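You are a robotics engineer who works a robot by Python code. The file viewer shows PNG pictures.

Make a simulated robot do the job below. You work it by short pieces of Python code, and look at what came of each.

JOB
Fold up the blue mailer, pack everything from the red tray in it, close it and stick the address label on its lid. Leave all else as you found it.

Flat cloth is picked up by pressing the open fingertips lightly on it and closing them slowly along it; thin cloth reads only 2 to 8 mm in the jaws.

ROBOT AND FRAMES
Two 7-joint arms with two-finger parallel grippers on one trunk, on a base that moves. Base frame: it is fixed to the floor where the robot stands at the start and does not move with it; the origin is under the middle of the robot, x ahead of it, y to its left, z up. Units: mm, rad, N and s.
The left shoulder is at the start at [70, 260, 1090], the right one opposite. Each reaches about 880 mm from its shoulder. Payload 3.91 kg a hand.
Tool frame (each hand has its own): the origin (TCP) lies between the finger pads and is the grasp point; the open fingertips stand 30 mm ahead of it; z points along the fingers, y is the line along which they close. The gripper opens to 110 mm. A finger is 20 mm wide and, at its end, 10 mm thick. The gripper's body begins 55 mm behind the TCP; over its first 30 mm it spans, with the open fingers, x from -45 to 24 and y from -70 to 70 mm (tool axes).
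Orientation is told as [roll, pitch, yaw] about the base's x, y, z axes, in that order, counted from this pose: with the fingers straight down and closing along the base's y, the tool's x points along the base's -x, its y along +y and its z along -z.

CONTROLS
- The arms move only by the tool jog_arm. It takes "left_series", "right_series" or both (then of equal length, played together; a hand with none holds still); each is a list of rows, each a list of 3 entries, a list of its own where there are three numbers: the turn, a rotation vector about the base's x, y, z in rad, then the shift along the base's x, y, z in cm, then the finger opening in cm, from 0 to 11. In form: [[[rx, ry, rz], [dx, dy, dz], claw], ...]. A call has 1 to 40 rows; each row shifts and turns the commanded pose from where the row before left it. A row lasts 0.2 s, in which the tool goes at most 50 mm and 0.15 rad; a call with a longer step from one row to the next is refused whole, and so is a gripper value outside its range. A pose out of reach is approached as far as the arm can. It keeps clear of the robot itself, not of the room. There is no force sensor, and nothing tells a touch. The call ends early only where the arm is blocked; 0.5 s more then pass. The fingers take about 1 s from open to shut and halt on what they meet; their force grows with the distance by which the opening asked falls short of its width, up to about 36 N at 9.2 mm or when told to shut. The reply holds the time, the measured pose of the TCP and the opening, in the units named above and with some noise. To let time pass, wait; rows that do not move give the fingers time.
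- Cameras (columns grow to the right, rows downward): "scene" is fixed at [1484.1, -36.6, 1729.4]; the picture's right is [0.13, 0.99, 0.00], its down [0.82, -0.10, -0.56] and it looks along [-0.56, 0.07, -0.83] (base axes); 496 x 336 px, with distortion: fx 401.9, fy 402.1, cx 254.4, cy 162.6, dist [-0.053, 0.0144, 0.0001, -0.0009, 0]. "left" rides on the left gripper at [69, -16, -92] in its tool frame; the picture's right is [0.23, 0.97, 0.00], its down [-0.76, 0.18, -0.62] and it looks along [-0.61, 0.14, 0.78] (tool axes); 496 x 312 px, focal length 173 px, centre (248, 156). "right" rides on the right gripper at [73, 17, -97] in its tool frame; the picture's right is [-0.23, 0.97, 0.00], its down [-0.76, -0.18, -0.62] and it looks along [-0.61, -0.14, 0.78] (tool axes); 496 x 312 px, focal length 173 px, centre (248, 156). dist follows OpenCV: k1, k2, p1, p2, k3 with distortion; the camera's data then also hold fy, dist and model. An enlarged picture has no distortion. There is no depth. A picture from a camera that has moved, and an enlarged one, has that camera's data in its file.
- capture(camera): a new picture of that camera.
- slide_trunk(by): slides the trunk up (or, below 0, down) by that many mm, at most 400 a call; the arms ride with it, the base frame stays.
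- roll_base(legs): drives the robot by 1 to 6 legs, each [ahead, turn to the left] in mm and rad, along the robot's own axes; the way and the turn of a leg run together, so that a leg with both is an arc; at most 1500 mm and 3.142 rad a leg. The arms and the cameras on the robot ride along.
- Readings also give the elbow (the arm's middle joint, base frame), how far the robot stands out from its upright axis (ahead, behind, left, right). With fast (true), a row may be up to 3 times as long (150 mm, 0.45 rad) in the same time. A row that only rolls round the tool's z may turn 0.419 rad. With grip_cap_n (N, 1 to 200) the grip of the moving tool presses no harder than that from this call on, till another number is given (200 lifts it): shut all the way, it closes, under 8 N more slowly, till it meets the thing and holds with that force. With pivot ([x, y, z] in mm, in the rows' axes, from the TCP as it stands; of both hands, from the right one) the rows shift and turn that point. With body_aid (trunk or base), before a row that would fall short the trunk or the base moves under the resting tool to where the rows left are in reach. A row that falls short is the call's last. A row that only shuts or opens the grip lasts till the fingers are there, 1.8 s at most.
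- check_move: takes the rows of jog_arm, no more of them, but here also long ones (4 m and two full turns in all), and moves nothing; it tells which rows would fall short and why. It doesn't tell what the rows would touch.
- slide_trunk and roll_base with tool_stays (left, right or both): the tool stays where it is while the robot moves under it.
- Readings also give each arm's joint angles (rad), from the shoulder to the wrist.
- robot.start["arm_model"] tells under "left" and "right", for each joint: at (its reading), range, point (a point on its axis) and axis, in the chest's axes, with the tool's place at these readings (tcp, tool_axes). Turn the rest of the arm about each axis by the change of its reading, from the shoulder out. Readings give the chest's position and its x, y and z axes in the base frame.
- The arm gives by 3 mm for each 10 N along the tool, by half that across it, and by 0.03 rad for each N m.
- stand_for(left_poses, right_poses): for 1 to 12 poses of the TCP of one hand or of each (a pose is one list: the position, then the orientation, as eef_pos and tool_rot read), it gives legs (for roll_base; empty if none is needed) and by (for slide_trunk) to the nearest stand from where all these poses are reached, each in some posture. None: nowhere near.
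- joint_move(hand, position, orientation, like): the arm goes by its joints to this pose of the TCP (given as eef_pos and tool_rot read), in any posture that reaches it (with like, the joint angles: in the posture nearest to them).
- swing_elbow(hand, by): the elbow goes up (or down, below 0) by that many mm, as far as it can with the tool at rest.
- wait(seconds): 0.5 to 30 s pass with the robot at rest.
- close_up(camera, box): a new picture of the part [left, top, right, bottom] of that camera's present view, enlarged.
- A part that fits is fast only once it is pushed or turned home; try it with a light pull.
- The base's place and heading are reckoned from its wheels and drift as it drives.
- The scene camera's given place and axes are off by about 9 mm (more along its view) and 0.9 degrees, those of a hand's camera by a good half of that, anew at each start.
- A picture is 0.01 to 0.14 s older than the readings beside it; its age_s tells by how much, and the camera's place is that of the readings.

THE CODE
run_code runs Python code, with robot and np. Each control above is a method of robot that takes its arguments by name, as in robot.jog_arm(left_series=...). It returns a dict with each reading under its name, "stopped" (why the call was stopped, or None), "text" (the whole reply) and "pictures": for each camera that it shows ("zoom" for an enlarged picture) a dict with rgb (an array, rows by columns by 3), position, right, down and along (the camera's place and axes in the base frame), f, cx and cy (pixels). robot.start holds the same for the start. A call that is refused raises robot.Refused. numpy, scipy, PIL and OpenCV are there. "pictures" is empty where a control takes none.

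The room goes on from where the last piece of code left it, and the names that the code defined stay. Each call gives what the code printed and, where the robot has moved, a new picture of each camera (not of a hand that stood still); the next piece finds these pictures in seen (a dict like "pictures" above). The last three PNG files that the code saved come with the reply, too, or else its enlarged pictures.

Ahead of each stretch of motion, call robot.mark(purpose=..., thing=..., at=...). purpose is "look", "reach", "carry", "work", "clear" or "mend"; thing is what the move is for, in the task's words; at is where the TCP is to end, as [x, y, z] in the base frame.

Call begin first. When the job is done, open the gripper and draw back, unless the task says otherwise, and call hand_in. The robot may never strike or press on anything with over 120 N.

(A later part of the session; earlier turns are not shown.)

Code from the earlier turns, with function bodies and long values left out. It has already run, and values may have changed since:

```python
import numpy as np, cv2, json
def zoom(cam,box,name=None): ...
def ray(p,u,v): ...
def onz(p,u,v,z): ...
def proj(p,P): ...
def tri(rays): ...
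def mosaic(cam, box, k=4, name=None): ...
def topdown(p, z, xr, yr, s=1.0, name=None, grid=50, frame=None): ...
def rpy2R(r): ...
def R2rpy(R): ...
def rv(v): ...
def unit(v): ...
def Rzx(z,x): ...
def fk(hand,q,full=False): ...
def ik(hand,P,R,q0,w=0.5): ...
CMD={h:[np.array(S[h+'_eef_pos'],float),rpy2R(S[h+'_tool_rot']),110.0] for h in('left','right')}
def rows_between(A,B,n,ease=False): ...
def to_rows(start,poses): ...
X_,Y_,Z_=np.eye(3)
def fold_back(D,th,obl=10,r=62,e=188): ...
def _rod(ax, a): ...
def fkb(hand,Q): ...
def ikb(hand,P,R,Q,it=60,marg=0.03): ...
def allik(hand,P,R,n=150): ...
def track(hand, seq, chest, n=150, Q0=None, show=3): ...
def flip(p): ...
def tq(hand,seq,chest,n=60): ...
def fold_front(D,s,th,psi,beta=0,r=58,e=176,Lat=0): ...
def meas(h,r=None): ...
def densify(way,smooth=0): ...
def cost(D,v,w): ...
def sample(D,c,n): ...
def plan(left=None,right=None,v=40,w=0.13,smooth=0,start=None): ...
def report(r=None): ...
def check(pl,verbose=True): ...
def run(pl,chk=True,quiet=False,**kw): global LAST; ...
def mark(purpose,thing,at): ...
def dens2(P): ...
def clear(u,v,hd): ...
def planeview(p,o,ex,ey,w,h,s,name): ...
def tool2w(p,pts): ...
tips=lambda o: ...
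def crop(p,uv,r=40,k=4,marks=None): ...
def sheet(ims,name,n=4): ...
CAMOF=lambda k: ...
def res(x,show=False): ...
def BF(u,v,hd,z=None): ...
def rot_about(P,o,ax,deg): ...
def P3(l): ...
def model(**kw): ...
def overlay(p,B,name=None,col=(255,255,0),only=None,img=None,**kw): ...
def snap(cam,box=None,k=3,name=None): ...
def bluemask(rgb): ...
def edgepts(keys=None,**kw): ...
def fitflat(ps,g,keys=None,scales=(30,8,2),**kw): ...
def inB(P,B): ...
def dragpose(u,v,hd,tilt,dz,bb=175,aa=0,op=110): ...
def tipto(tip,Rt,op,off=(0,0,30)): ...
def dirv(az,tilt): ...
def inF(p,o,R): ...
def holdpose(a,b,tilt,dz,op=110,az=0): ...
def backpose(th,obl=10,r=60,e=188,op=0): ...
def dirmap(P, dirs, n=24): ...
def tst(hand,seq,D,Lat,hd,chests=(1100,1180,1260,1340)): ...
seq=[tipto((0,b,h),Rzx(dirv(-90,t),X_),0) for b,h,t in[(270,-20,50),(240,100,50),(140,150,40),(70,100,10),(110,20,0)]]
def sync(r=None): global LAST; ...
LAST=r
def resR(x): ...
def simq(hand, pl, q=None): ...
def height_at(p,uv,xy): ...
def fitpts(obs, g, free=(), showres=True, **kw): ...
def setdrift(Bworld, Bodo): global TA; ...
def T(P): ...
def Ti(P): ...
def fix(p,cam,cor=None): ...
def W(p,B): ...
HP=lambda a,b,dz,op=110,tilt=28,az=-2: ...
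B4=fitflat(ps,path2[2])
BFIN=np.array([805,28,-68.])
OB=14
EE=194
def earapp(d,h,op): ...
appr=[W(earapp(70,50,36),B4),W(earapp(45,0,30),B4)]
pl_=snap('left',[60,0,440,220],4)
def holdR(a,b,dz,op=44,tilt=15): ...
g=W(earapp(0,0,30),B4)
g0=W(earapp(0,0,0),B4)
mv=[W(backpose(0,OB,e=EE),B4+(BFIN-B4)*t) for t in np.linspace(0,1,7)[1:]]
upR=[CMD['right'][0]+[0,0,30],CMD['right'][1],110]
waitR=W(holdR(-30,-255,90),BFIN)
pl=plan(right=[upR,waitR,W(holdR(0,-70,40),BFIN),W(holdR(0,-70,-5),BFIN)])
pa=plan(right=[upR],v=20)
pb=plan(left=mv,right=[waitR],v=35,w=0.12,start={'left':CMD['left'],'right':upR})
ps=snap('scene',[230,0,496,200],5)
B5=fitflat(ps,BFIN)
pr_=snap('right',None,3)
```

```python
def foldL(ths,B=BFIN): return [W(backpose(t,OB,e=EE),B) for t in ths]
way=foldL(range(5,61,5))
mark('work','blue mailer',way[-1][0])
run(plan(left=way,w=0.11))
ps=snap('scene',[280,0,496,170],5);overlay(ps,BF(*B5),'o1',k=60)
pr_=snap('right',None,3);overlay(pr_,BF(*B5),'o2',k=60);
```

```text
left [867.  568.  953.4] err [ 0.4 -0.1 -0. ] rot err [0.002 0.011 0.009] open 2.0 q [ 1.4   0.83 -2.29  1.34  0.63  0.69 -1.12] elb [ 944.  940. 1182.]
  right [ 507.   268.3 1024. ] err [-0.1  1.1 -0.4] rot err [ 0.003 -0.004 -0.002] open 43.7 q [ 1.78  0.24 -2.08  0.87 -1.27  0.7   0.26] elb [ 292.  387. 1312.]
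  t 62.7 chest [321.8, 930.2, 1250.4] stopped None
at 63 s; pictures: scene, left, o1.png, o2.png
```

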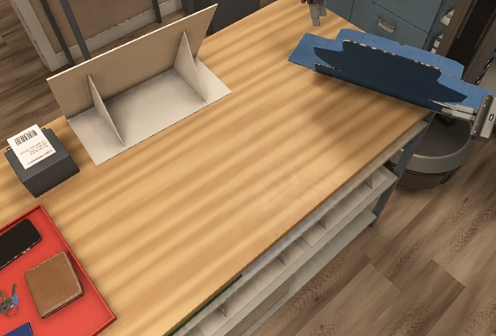

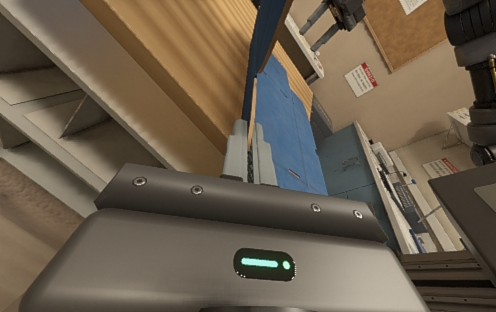

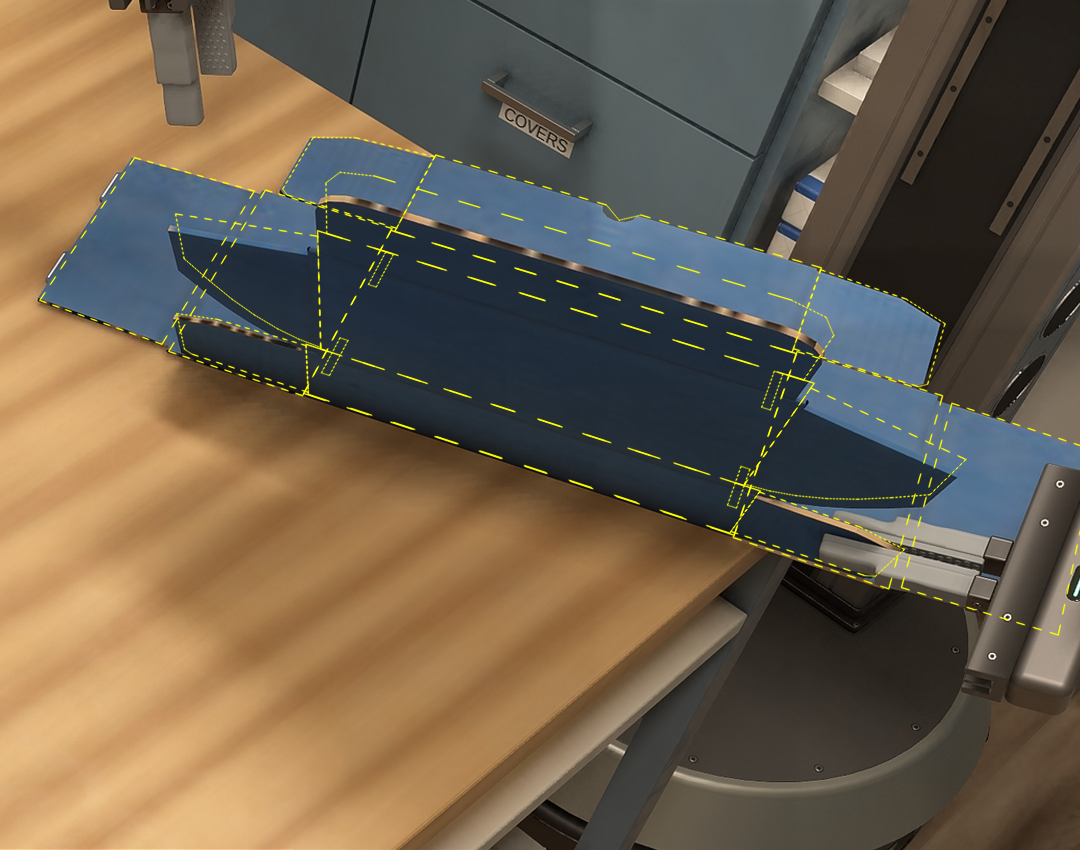

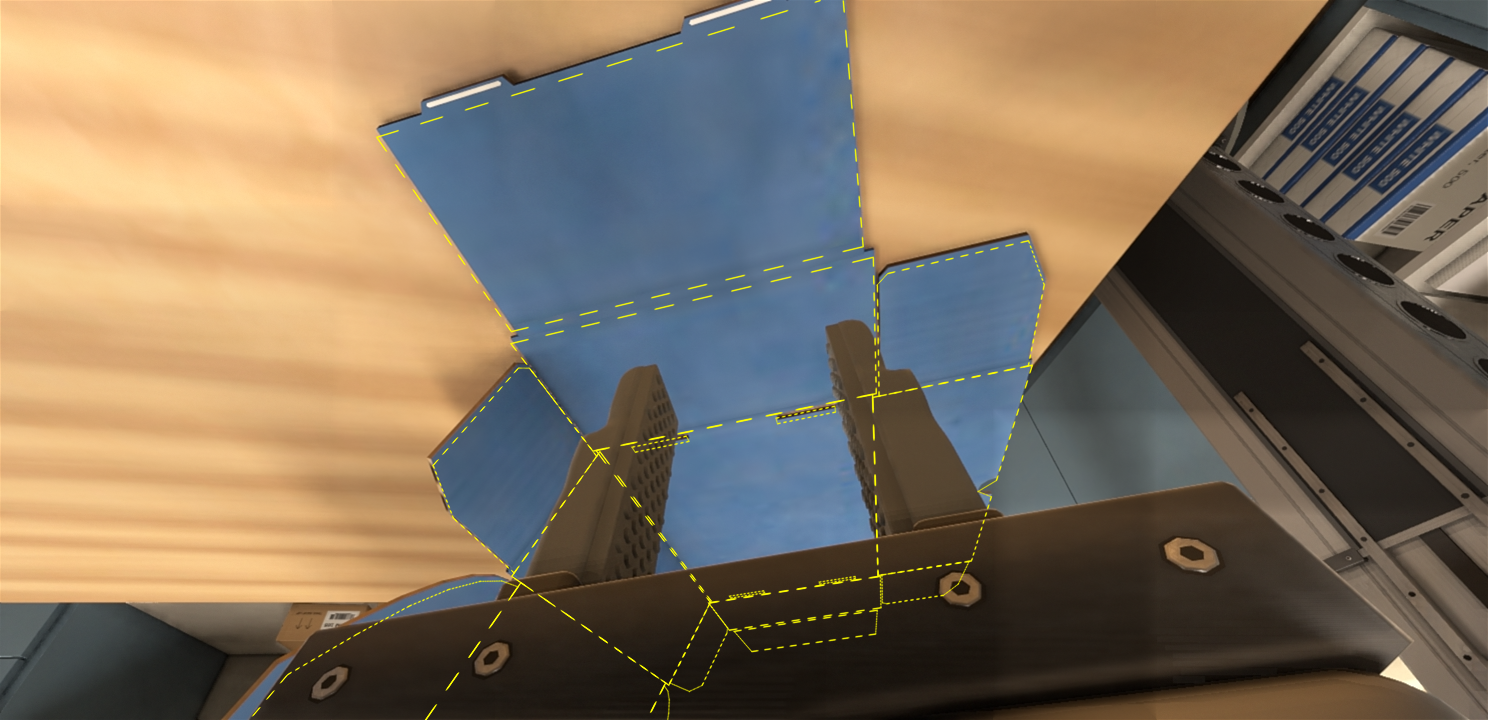

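```python
way=foldL(range(65,121,5))
mark('work','blue mailer',way[-1][0])
pa=plan(left=way,w=0.11)
back=[W(backpose(t,OB,e=EE,op=o),BFIN) for t,o in[(120,0),(114,20),(107,40),(100,60),(95,60)]]
pb=plan(left=back[1:],w=0.07,start={'left':way[-1]})
run({'left':pa['left']+[way[-1]]+pb['left']+[back[-1]]})
ps=snap('scene',[280,0,496,170],5);overlay(ps,BF(*B5),'o1',k=90)
pr_=snap('right',None,3);overlay(pr_,BF(*B5),'o2',k=90);
pl_=snap('left',None,3);overlay(pl_,BF(*B5),'o3',k=90);
```

```text
left [837.9 586.4 961. ] err [ 1.  -0.7 -0.3] rot err [-0.004 -0.     0.002] open 59.0 q [ 1.33  0.99 -2.05  1.66  0.32  0.41 -1.99] elb [ 949.  998. 1180.]
  right [ 507.2  268.1 1024. ] err [ 0.1  0.9 -0.4] rot err [ 0.003 -0.004 -0.002] open 43.7 q [ 1.78  0.24 -2.08  0.87 -1.27  0.71  0.26] elb [ 291.  387. 1312.]
  t 67.0 chest [320.1, 930.4, 1248.0] stopped None
at 67 s; pictures: scene, left, o1.png, o2.png, o3.png
```

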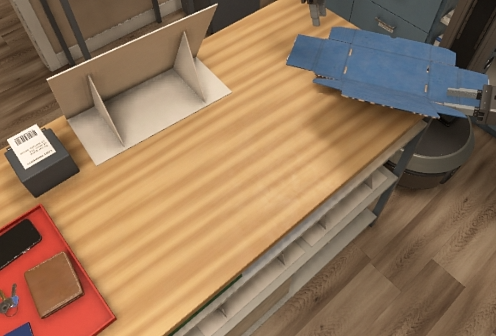

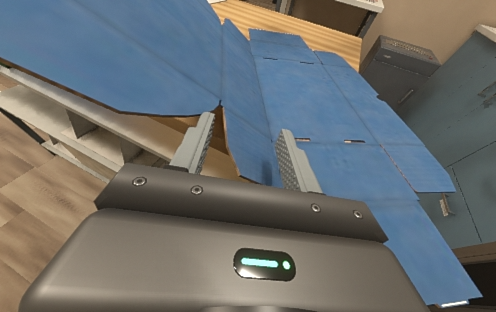

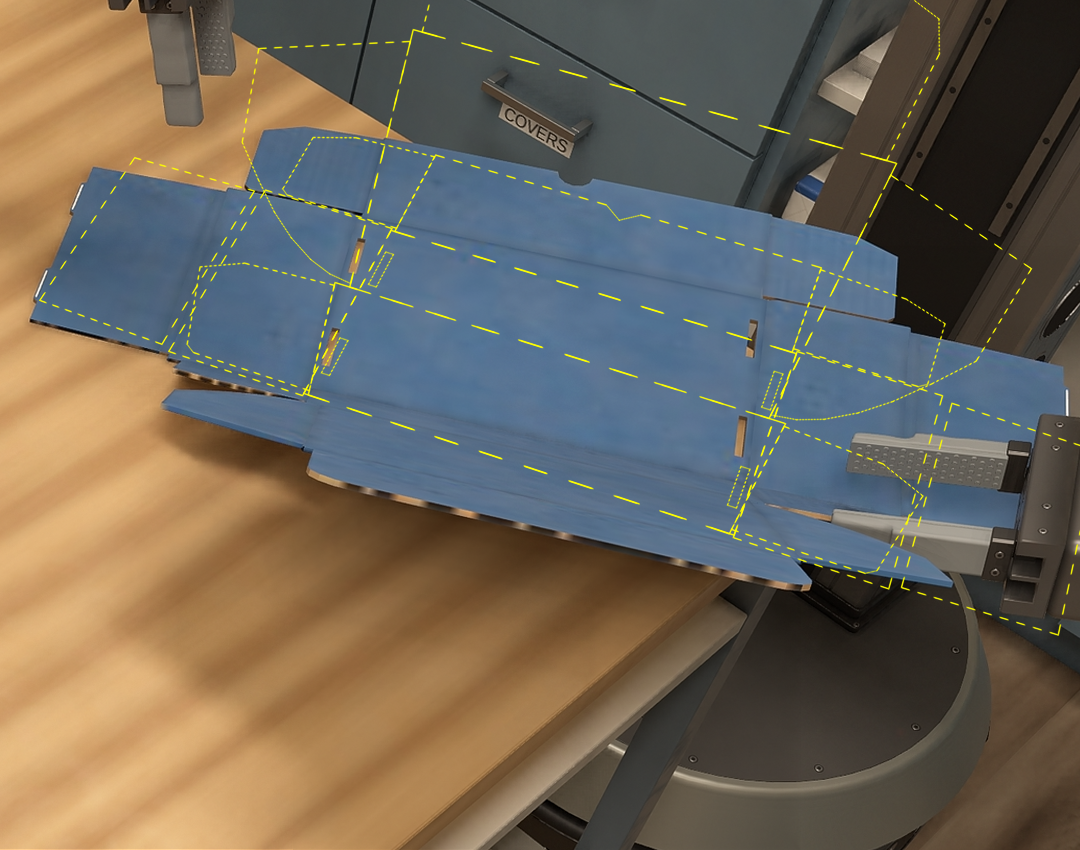

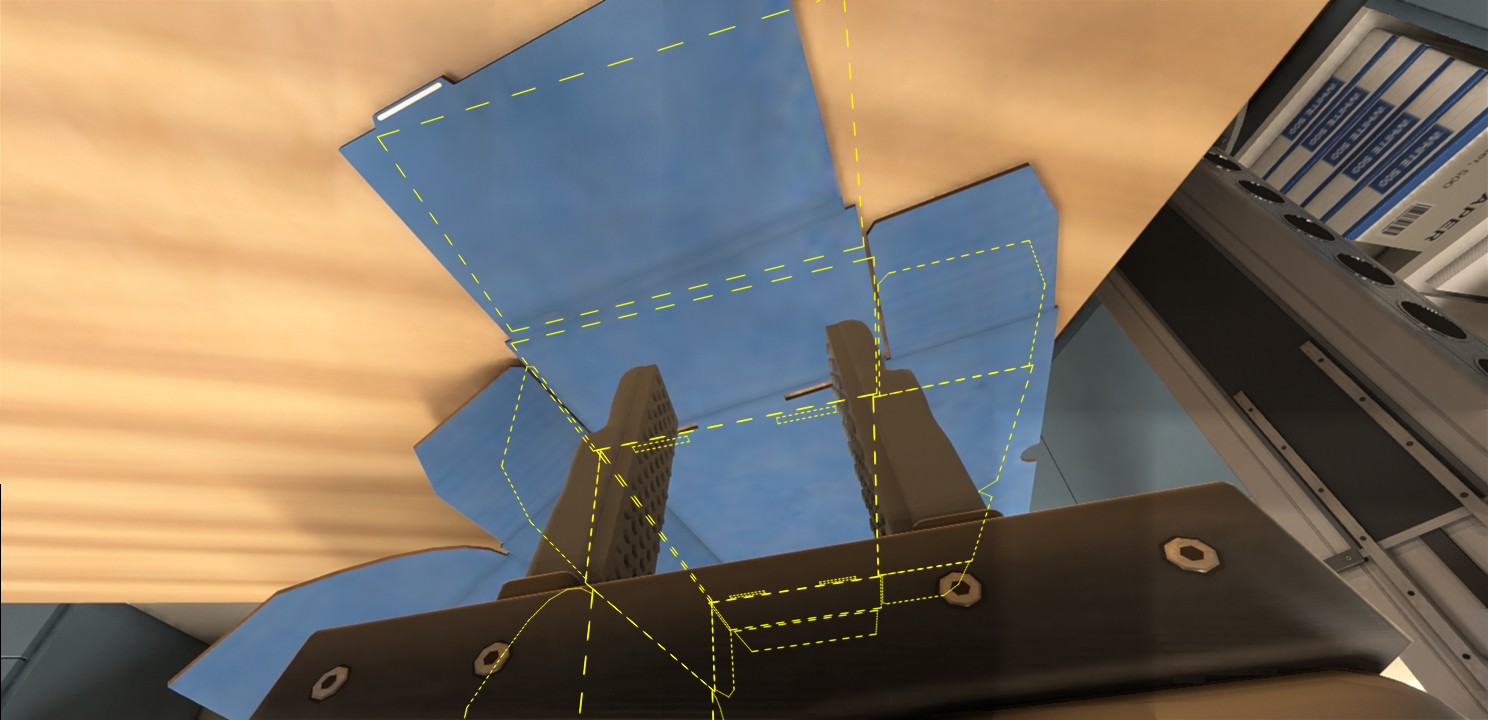

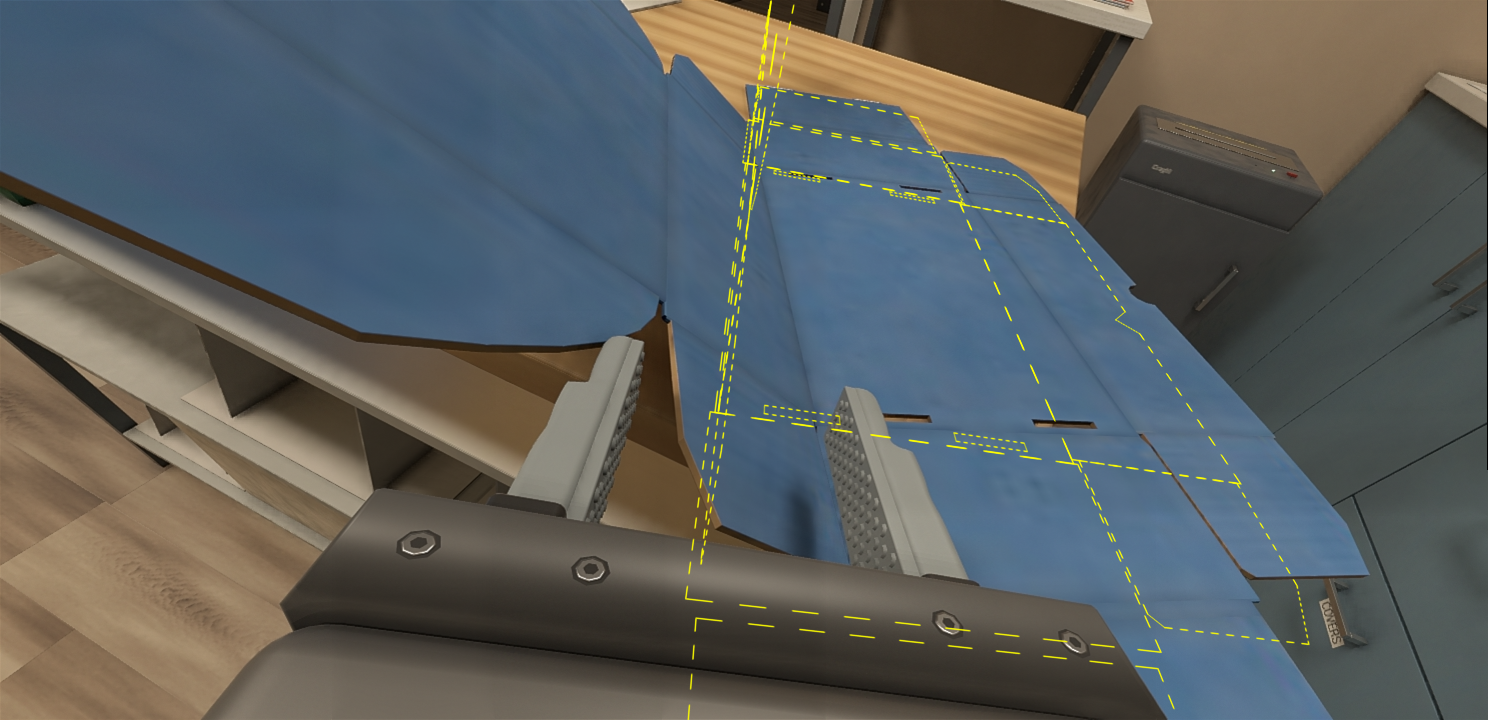

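```python
obs=[(ps,(-76,-296.5),(93,167)),(ps,(76,-296.5),(30,321)),(ps,(-165,123),(773,215)),(ps,(-147,200),(897,257)),(ps,(-60,122),(757,321)),(ps,(26.5,122),(746,417)),
(pr_,(76,-296.5),(340,150)),(pr_,(-147,-200),(1030,166)),(pr_,('ekr',3),(415,449)),(pr_,('wr',7),(169,686)),(pr_,('wr',6),(276,593)),
(pl_,('back',2),(669,320)),(pl_,('ekl',3),(720,526)),(pl_,('wl',6),(360,334)),(pl_,(-147,200),(1367,575))]
x=fitpts(obs,(800,55,-62),free=('k','lid','ekl'),k=50);B6=x[:3]
print(inB(tool2w(meas('left'),[(0,-29.5,30),(0,29.5,30),(0,-29.5,0),(0,29.5,0)]),B6))
overlay(pl_,BF(*B6),'o3',k=x[3],lid=x[4],ekl=x[5]);
```

```text
fit [ 7.849e+02  4.730e+01 -5.940e+01  3.500e+01 -5.000e-01  5.000e-01] {'k': np.float64(35.0), 'lid': np.float64(-0.5), 'ekl': np.float64(0.5)} res [ 0. -3.  0. -4. -0. -6.  2. -5.  2. -5.  2. -4. -3.  4.  5. -4. -2.  3.
  2.  1.  3.  3. -5. -4. -1. -1. -4. -0.  2. -4.]
[[157.25973083 154.54840002  53.63664325]
 [ 99.13364583 163.17069246  48.34378814]
 [160.89946432 183.46100285  60.76501876]
 [102.77337932 192.0832953   55.47216366]]
at 67 s; pictures: o3.png
```

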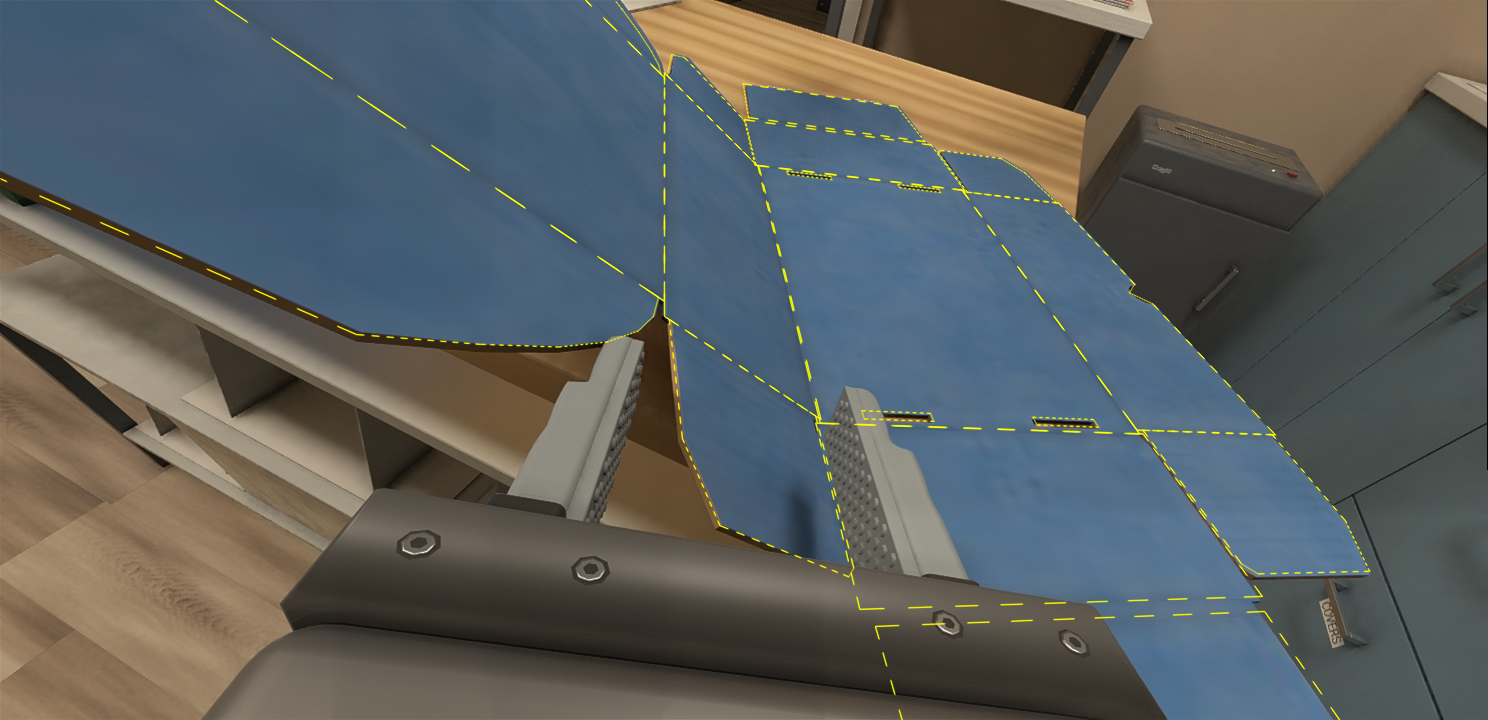

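```python
def gboxes(hand,o):
    s=-1 if hand=='left' else 1;h=o/2;B={}
    for t,n in((1,'+'),(-1,'-')):
        B['tip'+n]=((0,t*(h+5),17.5),(10,5,12.5));B['fin'+n]=((0,t*(h+7),-20),(10,7,25));B['car'+n]=((0,t*(h+7),-51),(12,9,8))
    B['rail']=((0,0,-68),(22,58,13));B['house']=((0,0,-96),(26,63,16));B['block']=((-33,0,-79),(12,20,22));B['flange']=((0,0,-131),(40,40,19));B['wrist']=((0,0,-195),(46,46,45));B['cam']=((80,s*18,-106),(19,17,19));B['stalk']=((50,s*10,-122),(16,8,9))
    return B
from matplotlib.path import Path as MPath
def surf(P,step=4):
    e1=unit(P[1]-P[0]);n=np.cross(e1,P[-1]-P[0]);n=unit(n);e2=np.cross(n,e1);q=np.c_[(P-P[0])@e1,(P-P[0])@e2]
    g=np.stack(np.meshgrid(np.arange(q[:,0].min(),q[:,0].max(),step),np.arange(q[:,1].min(),q[:,1].max(),step)),-1).reshape(-1,2);g=g[MPath(q).contains_points(g)]
    return np.r_[P[0]+g[:,:1]*e1+g[:,1:]*e2,dens2(P)]
def gaps(hand,pose,lim=8,**kw):
    # pose in blank frame; lists part/panel pairs nearer than lim (negative = overlap)
    out=[]
    for k,P in model(**kw).items():
        if k.startswith('slot'): continue
        q=(surf(P)-pose[0])@pose[1]
        for n,(c_,hs) in gboxes(hand,pose[2]).items():
            d=np.abs(q-np.array(c_))-np.array(hs); d=(np.linalg.norm(np.maximum(d,0),axis=1)+np.minimum(d.max(1),0)).min()
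            if d<lim: out.append('%s/%s %.0f'%(n,k,d))
    return ', '.join(out)
def touch(pt,nrm,Rt,op=0,gap=0):
    # pose whose closed fingertips touch the plane through pt with outward normal nrm
    n=Rt.T@nrm; C=np.array([(x,y,30) for x in(-9.5,9.5) for y in(-op/2-8,op/2+8)]); c_=C[np.argmin(C@n)]
    ctr=np.array([0,0,30.]); return [np.array(pt,float)+nrm*(gap-(c_-ctr)@n)-Rt@ctr,Rt,op]
def pressR(th,gap=0,s=108,b=-60,az=85,tilt=25):
    t=np.radians(th);e=np.array([np.cos(t),0,np.sin(t)]);n=np.array([np.sin(t),0,-np.cos(t)])
    return touch(np.array([81,b,-1.4])+s*e+1.4*n,n,Rzx(dirv(az,tilt),X_),0,gap)
for th in (125,132,150,168): print(th,'R:',gaps('right',pressR(th),k=th))
for th in (35,120,126,132): print(th,'L:',gaps('left',backpose(th,20,e=EE),k=th))
BF2=np.array([800,22,-71.])
seq=[W(p,BF2) for p in [pressR(130,45,b=-235),pressR(130,25,b=-100),pressR(130),pressR(150),pressR(168)]]
pl=plan(right=seq);check(pl);simq('right',pl)
seq=[W(backpose(35,20,e=EE,op=50),B6)]+[W(backpose(t,20,e=EE),B6+(BF2-B6)*min(1,(t-35)/60)) for t in range(35,136,10)]
pl=plan(left=seq);check(pl);simq('left',pl)
print(gaps('left',[inB(meas('left')[0],B6),BF(*B6)[1].T@meas('left')[1],59],k=35))
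```

```text
Traceback (most recent call last):
  File "code52", line 8, in <module>
    from matplotlib.path import Path as MPath
ModuleNotFoundError: No module named 'matplotlib'
at 67 s; pictures: none, as the robot has not moved
```

```python
def surf(P,step=4):
    e1=unit(P[1]-P[0]);n=np.cross(e1,P[2]-P[1]) if abs(np.linalg.norm(np.cross(e1,P[-1]-P[0])))<1 else np.cross(e1,P[-1]-P[0]);n=unit(n);e2=np.cross(n,e1);q=np.c_[(P-P[0])@e1,(P-P[0])@e2]
    g=np.stack(np.meshgrid(np.arange(q[:,0].min(),q[:,0].max(),step),np.arange(q[:,1].min(),q[:,1].max(),step)),-1).reshape(-1,2)
    ins=np.zeros(len(g),bool)
    for a,b in zip(q,np.roll(q,-1,0)):
        if abs(a[1]-b[1])>1e-9: ins^=((a[1]>g[:,1])!=(b[1]>g[:,1]))&(g[:,0]<(b[0]-a[0])*(g[:,1]-a[1])/(b[1]-a[1])+a[0])
    g=g[ins];return np.r_[P[0]+g[:,:1]*e1+g[:,1:]*e2,dens2(P)]
def gaps(hand,pose,lim=8,**kw):
    out=[]
    for k,P in model(**kw).items():
        if k.startswith('slot'): continue
        q=(surf(P)-pose[0])@pose[1]
        for n,(c_,hs) in gboxes(hand,pose[2]).items():
            d=np.abs(q-np.array(c_))-np.array(hs); d=(np.linalg.norm(np.maximum(d,0),axis=1)+np.minimum(d.max(1),0)).min()
            if d<lim: out.append('%s/%s %.0f'%(n,k,d))
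    return ', '.join(out)
def touch(pt,nrm,Rt,op=0,gap=0):
    n=Rt.T@nrm; C=np.array([(x,y,30) for x in(-9.5,9.5) for y in(-op/2-8,op/2+8)]); c_=C[np.argmin(C@n)]
    ctr=np.array([0,0,30.]); return [np.array(pt,float)+nrm*(gap-(c_-ctr)@n)-Rt@ctr,Rt,op]
def toB(p,B): o,R=BF(*B); return [(p[0]-o)@R,R.T@p[1],p[2]]
def pressR(th,gap=0,s=108,b=-60,az=85,tilt=25):
    t=np.radians(th);e=np.array([np.cos(t),0,np.sin(t)]);n=np.array([np.sin(t),0,-np.cos(t)])
    return touch(np.array([81,b,-1.4])+s*e+1.4*n,n,Rzx(dirv(az,tilt),X_),0,gap)
for th in (125,132,150,168): print(th,'R:',gaps('right',pressR(th),k=th))
for th in (35,120,126,132): print(th,'L:',gaps('left',backpose(th,20,e=EE),k=th))
BF2=np.array([800,22,-71.])
seq=[W(p,BF2) for p in [pressR(130,45,b=-235),pressR(130,25,b=-100),pressR(130),pressR(150),pressR(168)]]
pl=plan(right=seq);check(pl);simq('right',pl)
seq=[W(backpose(35,20,e=EE,op=50),B6)]+[W(backpose(t,20,e=EE),B6+(BF2-B6)*min(1,(t-35)/60)) for t in range(35,136,10)]
pl=plan(left=seq);check(pl);simq('left',pl)
print(gaps('left',toB(meas('left'),B6),k=35))
```

```text
125 R: tip+/lid 3, tip-/lid 5
132 R: tip+/lid 2, tip-/lid 5
150 R: tip+/lid 3, tip-/lid 6
168 R: tip+/lid 3, tip-/lid 6
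35 L: tip+/ekl -1, fin+/ekl -1, tip-/ekl 1, fin-/ekl 1
120 L: tip+/ekl -1, fin+/ekl -1, tip-/ekl 1, fin-/ekl 1
126 L: tip+/ekl -1, fin+/ekl -1, tip-/ekl 1, fin-/ekl 1
132 L: tip+/ekl -1, fin+/ekl -1, tip-/ekl 1, fin-/ekl 1, rail/il 3, house/il 3
check(20 rows): right hand would fall short: row 12 (row 12: joint 3 at its end (1 is at the shoulder); short by 4.0 mm and 0.052 rad; another posture of the arm reaches the last pose; with body_aid the robot looks for a place from which the rows are in reach)
right end q [ 1.8   0.16 -2.28  1.35 -0.53  0.58 -0.51] elbow [ 316.  398. 1312.] worst err 24.9
check(25 rows): every row is in reach
left end q [ 1.34  0.97 -2.2   1.82  0.49  0.1  -2.74] elbow [ 948.  994. 1176.] worst err 0.0
tip-/wl -1
at 67 s; pictures: scene
```

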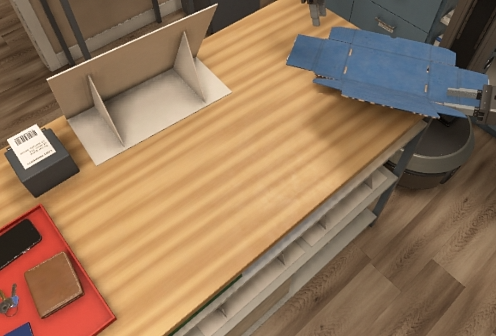

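```python
cur=toB(CMD['left'],B6)
w1=[cur[0]-cur[1][:,2]*14+np.array([0,0,-4.]),rv(Y_*np.radians(15))@cur[1],66]
w2=backpose(50,18,r=62,e=EE+12,op=66); w3=backpose(33,20,e=EE,op=40)
pl=plan(left=[W(p,B6) for p in (w1,w2,w3)],v=15,w=0.13)
for p in pl['left']: print('35:',gaps('left',toB(p,B6),5,k=35),' | 25:',gaps('left',toB(p,B6),5,k=25))
check(pl)
BF2=np.array([800,33,-78.])
seq=[W(p,BF2) for p in [pressR(132,22,s=125,b=-200,tilt=20),pressR(132,12,b=-90),pressR(132),pressR(150),pressR(168)]]
pr=plan(right=seq);check(pr);simq('right',pr)
for p in pr['right']: print(gaps('right',toB(p,BF2),8,k=132),end=' | ')
```

```text
35: tip-/wl 1  | 25: 
35:   | 25: 
35:   | 25: tip-/ekl 5
35:   | 25: tip-/ekl 2
35:   | 25: tip-/ekl 0
35:   | 25: tip-/ekl 0
35:   | 25: tip-/ekl 3
35:   | 25: 
35:   | 25: 
35:   | 25: 
check(10 rows): every row is in reach
check(18 rows): every row is in reach
right end q [ 1.71  0.27 -2.03  1.47 -0.75  0.38 -0.49] elbow [ 285.  380. 1286.] worst err 0.0
 |  |  |  |  |  |  |  |  |  |  |  |  |  |  | tip+/lid -5, fin+/lid 1, tip-/lid -5, fin-/lid 5 | fin+/lid -6, car+/lid -6, fin-/lid -6, car-/lid -3, rail/lid -8, house/lid 2, block/lid -11, car+/wr 4, rail/wr -13, house/wr -7, block/wr -12, flange/wr 2 | fin+/lid 6, car+/lid -2, fin-/lid 2, car-/lid -5, rail/lid -13, house/lid -10, block/lid -5, flange/lid -2, car+/wr 3, rail/wr -13, house/wr -16, block/wr -1, flange/wr -9 |
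at 67 s; pictures: scene
```

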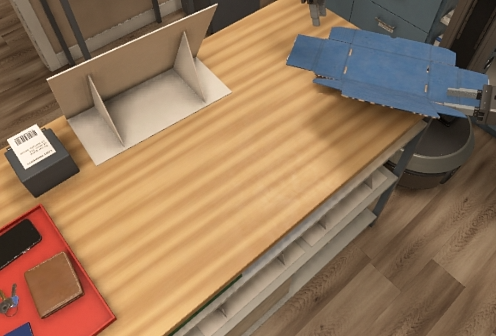

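```python
w2=backpose(46,18,r=63,e=EE+20,op=66); w3=backpose(33,20,e=EE,op=44)
pl=plan(left=[W(p,B6) for p in (w1,w2,w3)],v=15,w=0.14,smooth=10)
mark('mend','blue mailer',pl['left'][-1][0]);run(pl)
pl_=snap('left',None,3);overlay(pl_,BF(*B6),'o3',k=35)
pr_=snap('right',None,3);overlay(pr_,BF(*B6),'o2',k=35);
```

```text
left [842.4 593.7 934.3] err [2.4 1.4 0.1] rot err [ 0.002 -0.002 -0.002] open 44.0 q [ 1.15  0.94 -1.84  1.45  0.21  0.73 -0.97] elb [ 937.  990. 1142.]
  right [ 507.1  268.3 1024.2] err [-0.   1.1 -0.2] rot err [ 0.003 -0.004 -0.002] open 43.7 q [ 1.77  0.24 -2.08  0.87 -1.26  0.7   0.26] elb [ 294.  386. 1313.]
  t 69.2 chest [320.5, 931.0, 1252.3] stopped None
at 69 s; pictures: scene, left, o3.png, o2.png
```

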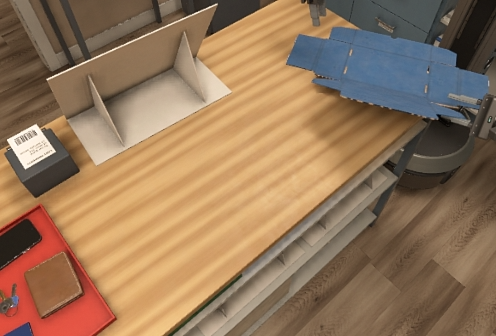

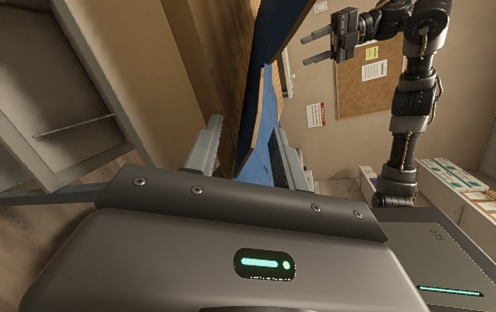

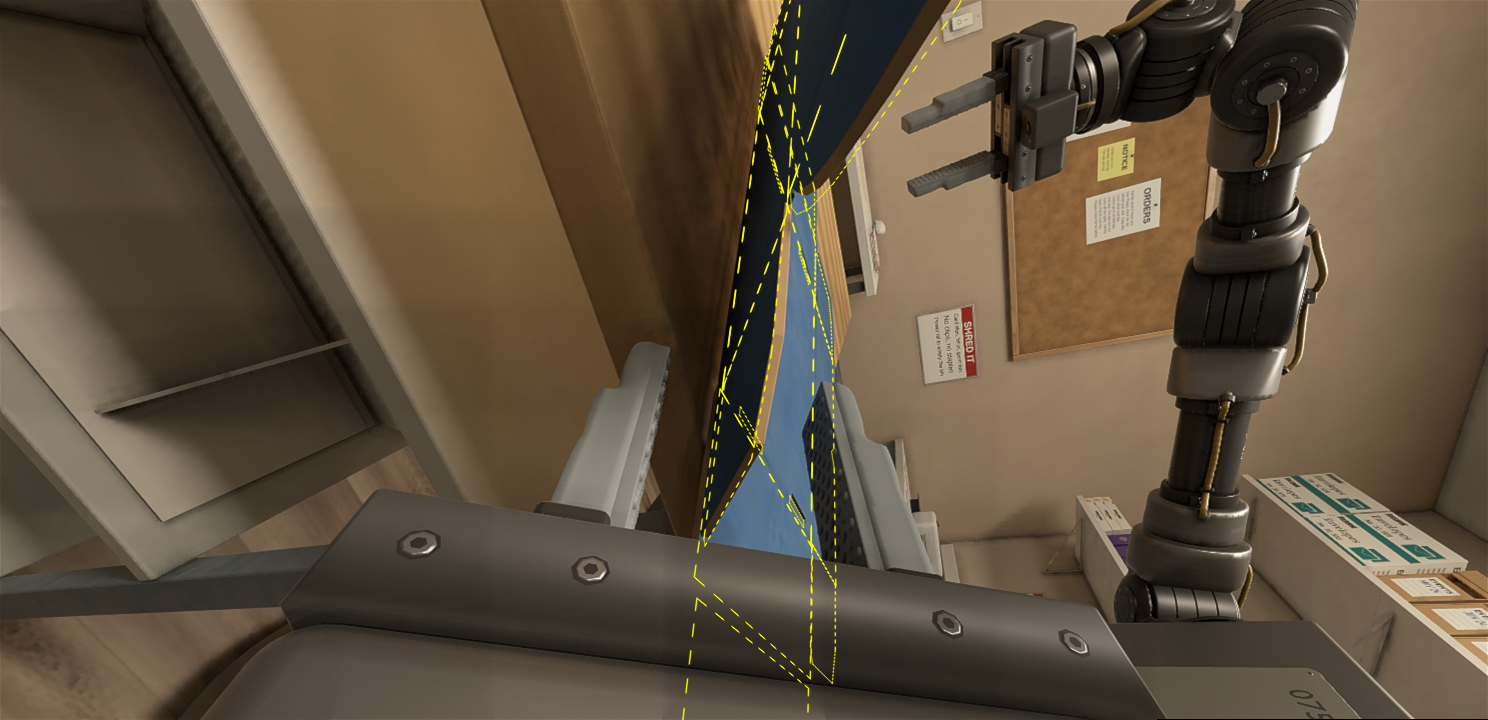

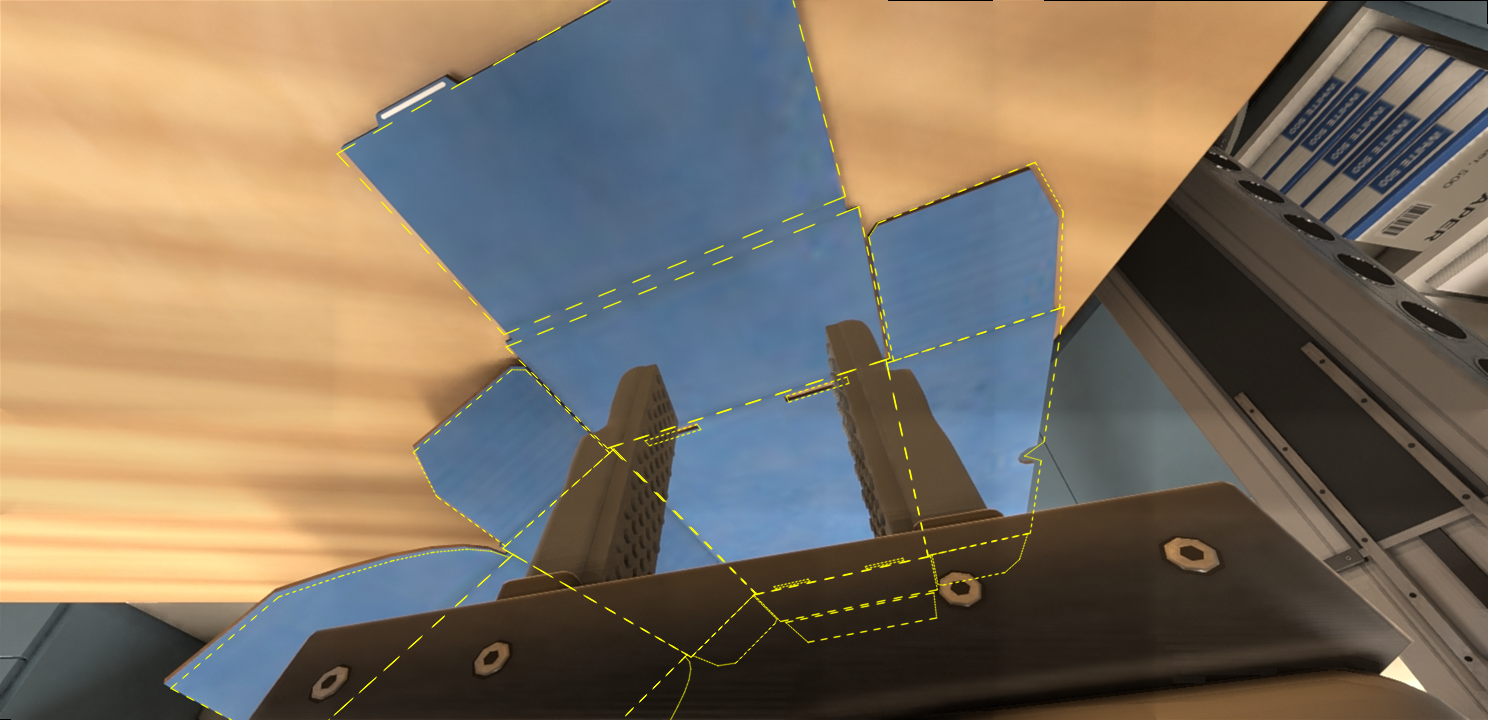

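```python
def earpose(th,psi,obl=20,r=60,e=EE,op=0):
    Rw=rv(-Y_*np.radians(th));Re=rv(X_*np.radians(psi))
    P=Re@np.array([r,e-123,0])+np.array([0,123,0]);return [Rw@P+np.array([81,0,-1.4]),Rw@Re@rv(-Z_*np.radians(obl))@Rzx(-Y_,X_),op]
for psi in (0,60,100,120): print(psi,gaps('left',earpose(37,psi),8,k=37,ekl=psi))
for BN in ([815,45,-88.],[812,42,-80.]):
  BN=np.array(BN)
  for pm in (100,115):
    seq=[W(earpose(37,p),B6) for p in np.linspace(0,pm,12)]+[W(earpose(37,pm+(55-pm)*t),B6+(BN-B6)*t) for t in np.linspace(0,1,8)[1:]]
    pl=plan(left=seq);print(BN,pm);check(pl);qe=simq('left',pl)
def pushF(th,az,tilt,r=66,b=70,gap=0,cam=1):
    t=np.radians(th);e=np.array([-np.cos(t),0,np.sin(t)]);n=np.array([-np.sin(t),0,-np.cos(t)])
    return touch(np.array([-81,b,-1.4])+r*e+1.4*n,n,Rzx(dirv(az,tilt),X_*cam),0,gap)
def robotframe(B):
    o,R=BF(*B);c_=np.array(LAST['chest position']);A=np.array(LAST['chest axes']).T;d=A.T@(o-c_);return d[0],d[1],np.degrees(np.arctan2(*(A.T@R)[[1,0],0]))
for BN in ([815,45,-88.],[812,42,-80.]):
  D,Lat,hd=robotframe(BN);print(D,Lat,hd)
  for az,tl in[(-50,45),(-65,50),(-75,55)]:
    seq=[tipto((-152,70,-22),Rzx(dirv(az,tl),X_),0),pushF(45,az,tl),pushF(90,az,tl),pushF(130,az,35),pushF(168,-80,25)]
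    print(az,tl,tst('left',seq,D,Lat,hd,(1170,1250,1330,1400)))
```

```text
0 tip+/ekl -1, fin+/ekl -1, tip-/ekl 1, fin-/ekl 1
60 tip+/ekl -1, fin+/ekl -1, tip-/ekl 1, fin-/ekl 1
100 tip+/ekl -1, fin+/ekl -1, tip-/ekl 1, fin-/ekl 1
120 tip+/ekl -1, fin+/ekl -1, tip-/ekl 1, fin-/ekl 1
[815.  45. -88.] 100
check(26 rows): every row is in reach
left end q [ 1.69  0.65 -2.    1.46 -0.62  0.31 -0.86] elbow [ 924.  866. 1278.] worst err 0.0
[815.  45. -88.] 115
check(30 rows): every row is in reach
left end q [ 1.77  0.62 -2.17  1.48 -0.49  0.34 -0.78] elbow [ 919.  860. 1298.] worst err 0.0
[812.  42. -80.] 100
check(25 rows): every row is in reach
left end q [ 1.69  0.73 -1.98  1.63 -0.63  0.14 -0.71] elbow [ 934.  893. 1277.] worst err 0.0
[812.  42. -80.] 115
check(29 rows): every row is in reach
left end q [ 1.78  0.69 -2.16  1.64 -0.5   0.17 -0.64] elbow [ 929.  885. 1301.] worst err 0.0
563.8638033876997 43.03856672695271 4.012469577600689
-50 45 -1.00  0.05  0.21  0.39
-65 50 -1.00  0.13  0.30  0.48
-75 55  0.11  0.23  0.40  0.58
566.9672074867542 40.145858065857944 12.012469577600688
-50 45 -1.00  0.03  0.19  0.37
-65 50 -1.00  0.08  0.25  0.44
-75 55  0.03  0.15  0.33  0.52
at 69 s; pictures: scene
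```

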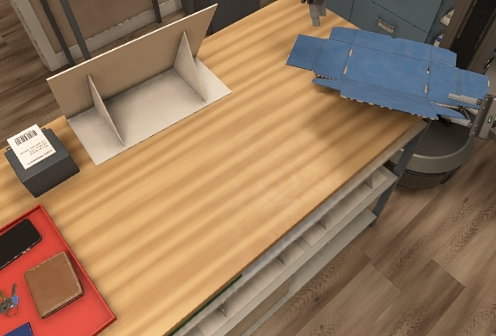

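```python
BN=np.array([815,42,-87.])
g=W(earpose(35,0,op=0),B6);g[0]=g[0]-np.array([1.5,1,0])
mark('work','blue mailer',W(earpose(37,115),B6)[0])
run({'left':[[g[0],g[1],44],g]},quiet=True);print(meas('left')[2])
s1=[W(earpose(37,p),B6) for p in np.linspace(0,115,13)[1:]]
pa=plan(left=s1,w=0.12);run({'left':pa['left']+[s1[-1]]*6})
s2=[W(earpose(37,115+(55-115)*t),B6+(BN-B6)*t) for t in np.linspace(0,1,8)[1:]]
mark('carry','blue mailer',s2[-1][0])
pb=plan(left=s2,w=0.11,v=30);run({'left':pb['left']+[W(earpose(37,55,op=56),BN)]})
ps=snap('scene',[280,0,496,170],5);overlay(ps,BF(*BN),'o1',k=35,ekl=50)
pl_=snap('left',None,3);overlay(pl_,BF(*BN),'o3',k=35,ekl=50)
pr_=snap('right',None,3);overlay(pr_,BF(*BN),'o2',k=35,ekl=50);
```

```text
2.4
  left [763.4 517.5 987.9] err [ 2.1  0.8 -1.1] rot err [-0.     0.003 -0.002] open 2.4 q [ 1.84 -0.19 -2.38  1.15 -1.38  0.46  0.39] elb [ 695.  663. 1329.]
  right [ 507.1  267.9 1023.9] err [-0.   0.7 -0.5] rot err [ 0.003 -0.004 -0.002] open 43.7 q [ 1.78  0.24 -2.08  0.87 -1.27  0.7   0.26] elb [ 292.  387. 1313.]
  t 75.2 chest [321.1, 930.9, 1248.8] stopped None
  left [856.1 509.  984.7] err [ 0.8 -0.8  0.7] rot err [ 0.001 -0.004 -0.003] open 55.5 q [ 1.75  0.64 -2.12  1.48 -0.54  0.32 -0.79] elb [ 923.  864. 1292.]
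  right [ 507.2  268.  1023.8] err [ 0.1  0.8 -0.6] rot err [ 0.003 -0.004 -0.002] open 43.7 q [ 1.78  0.24 -2.08  0.87 -1.27  0.7   0.26] elb [ 292.  387. 1313.]
  t 78.9 chest [320.7, 931.0, 1249.2] stopped None
at 79 s; pictures: scene, left, o1.png, o3.png, o2.png
```

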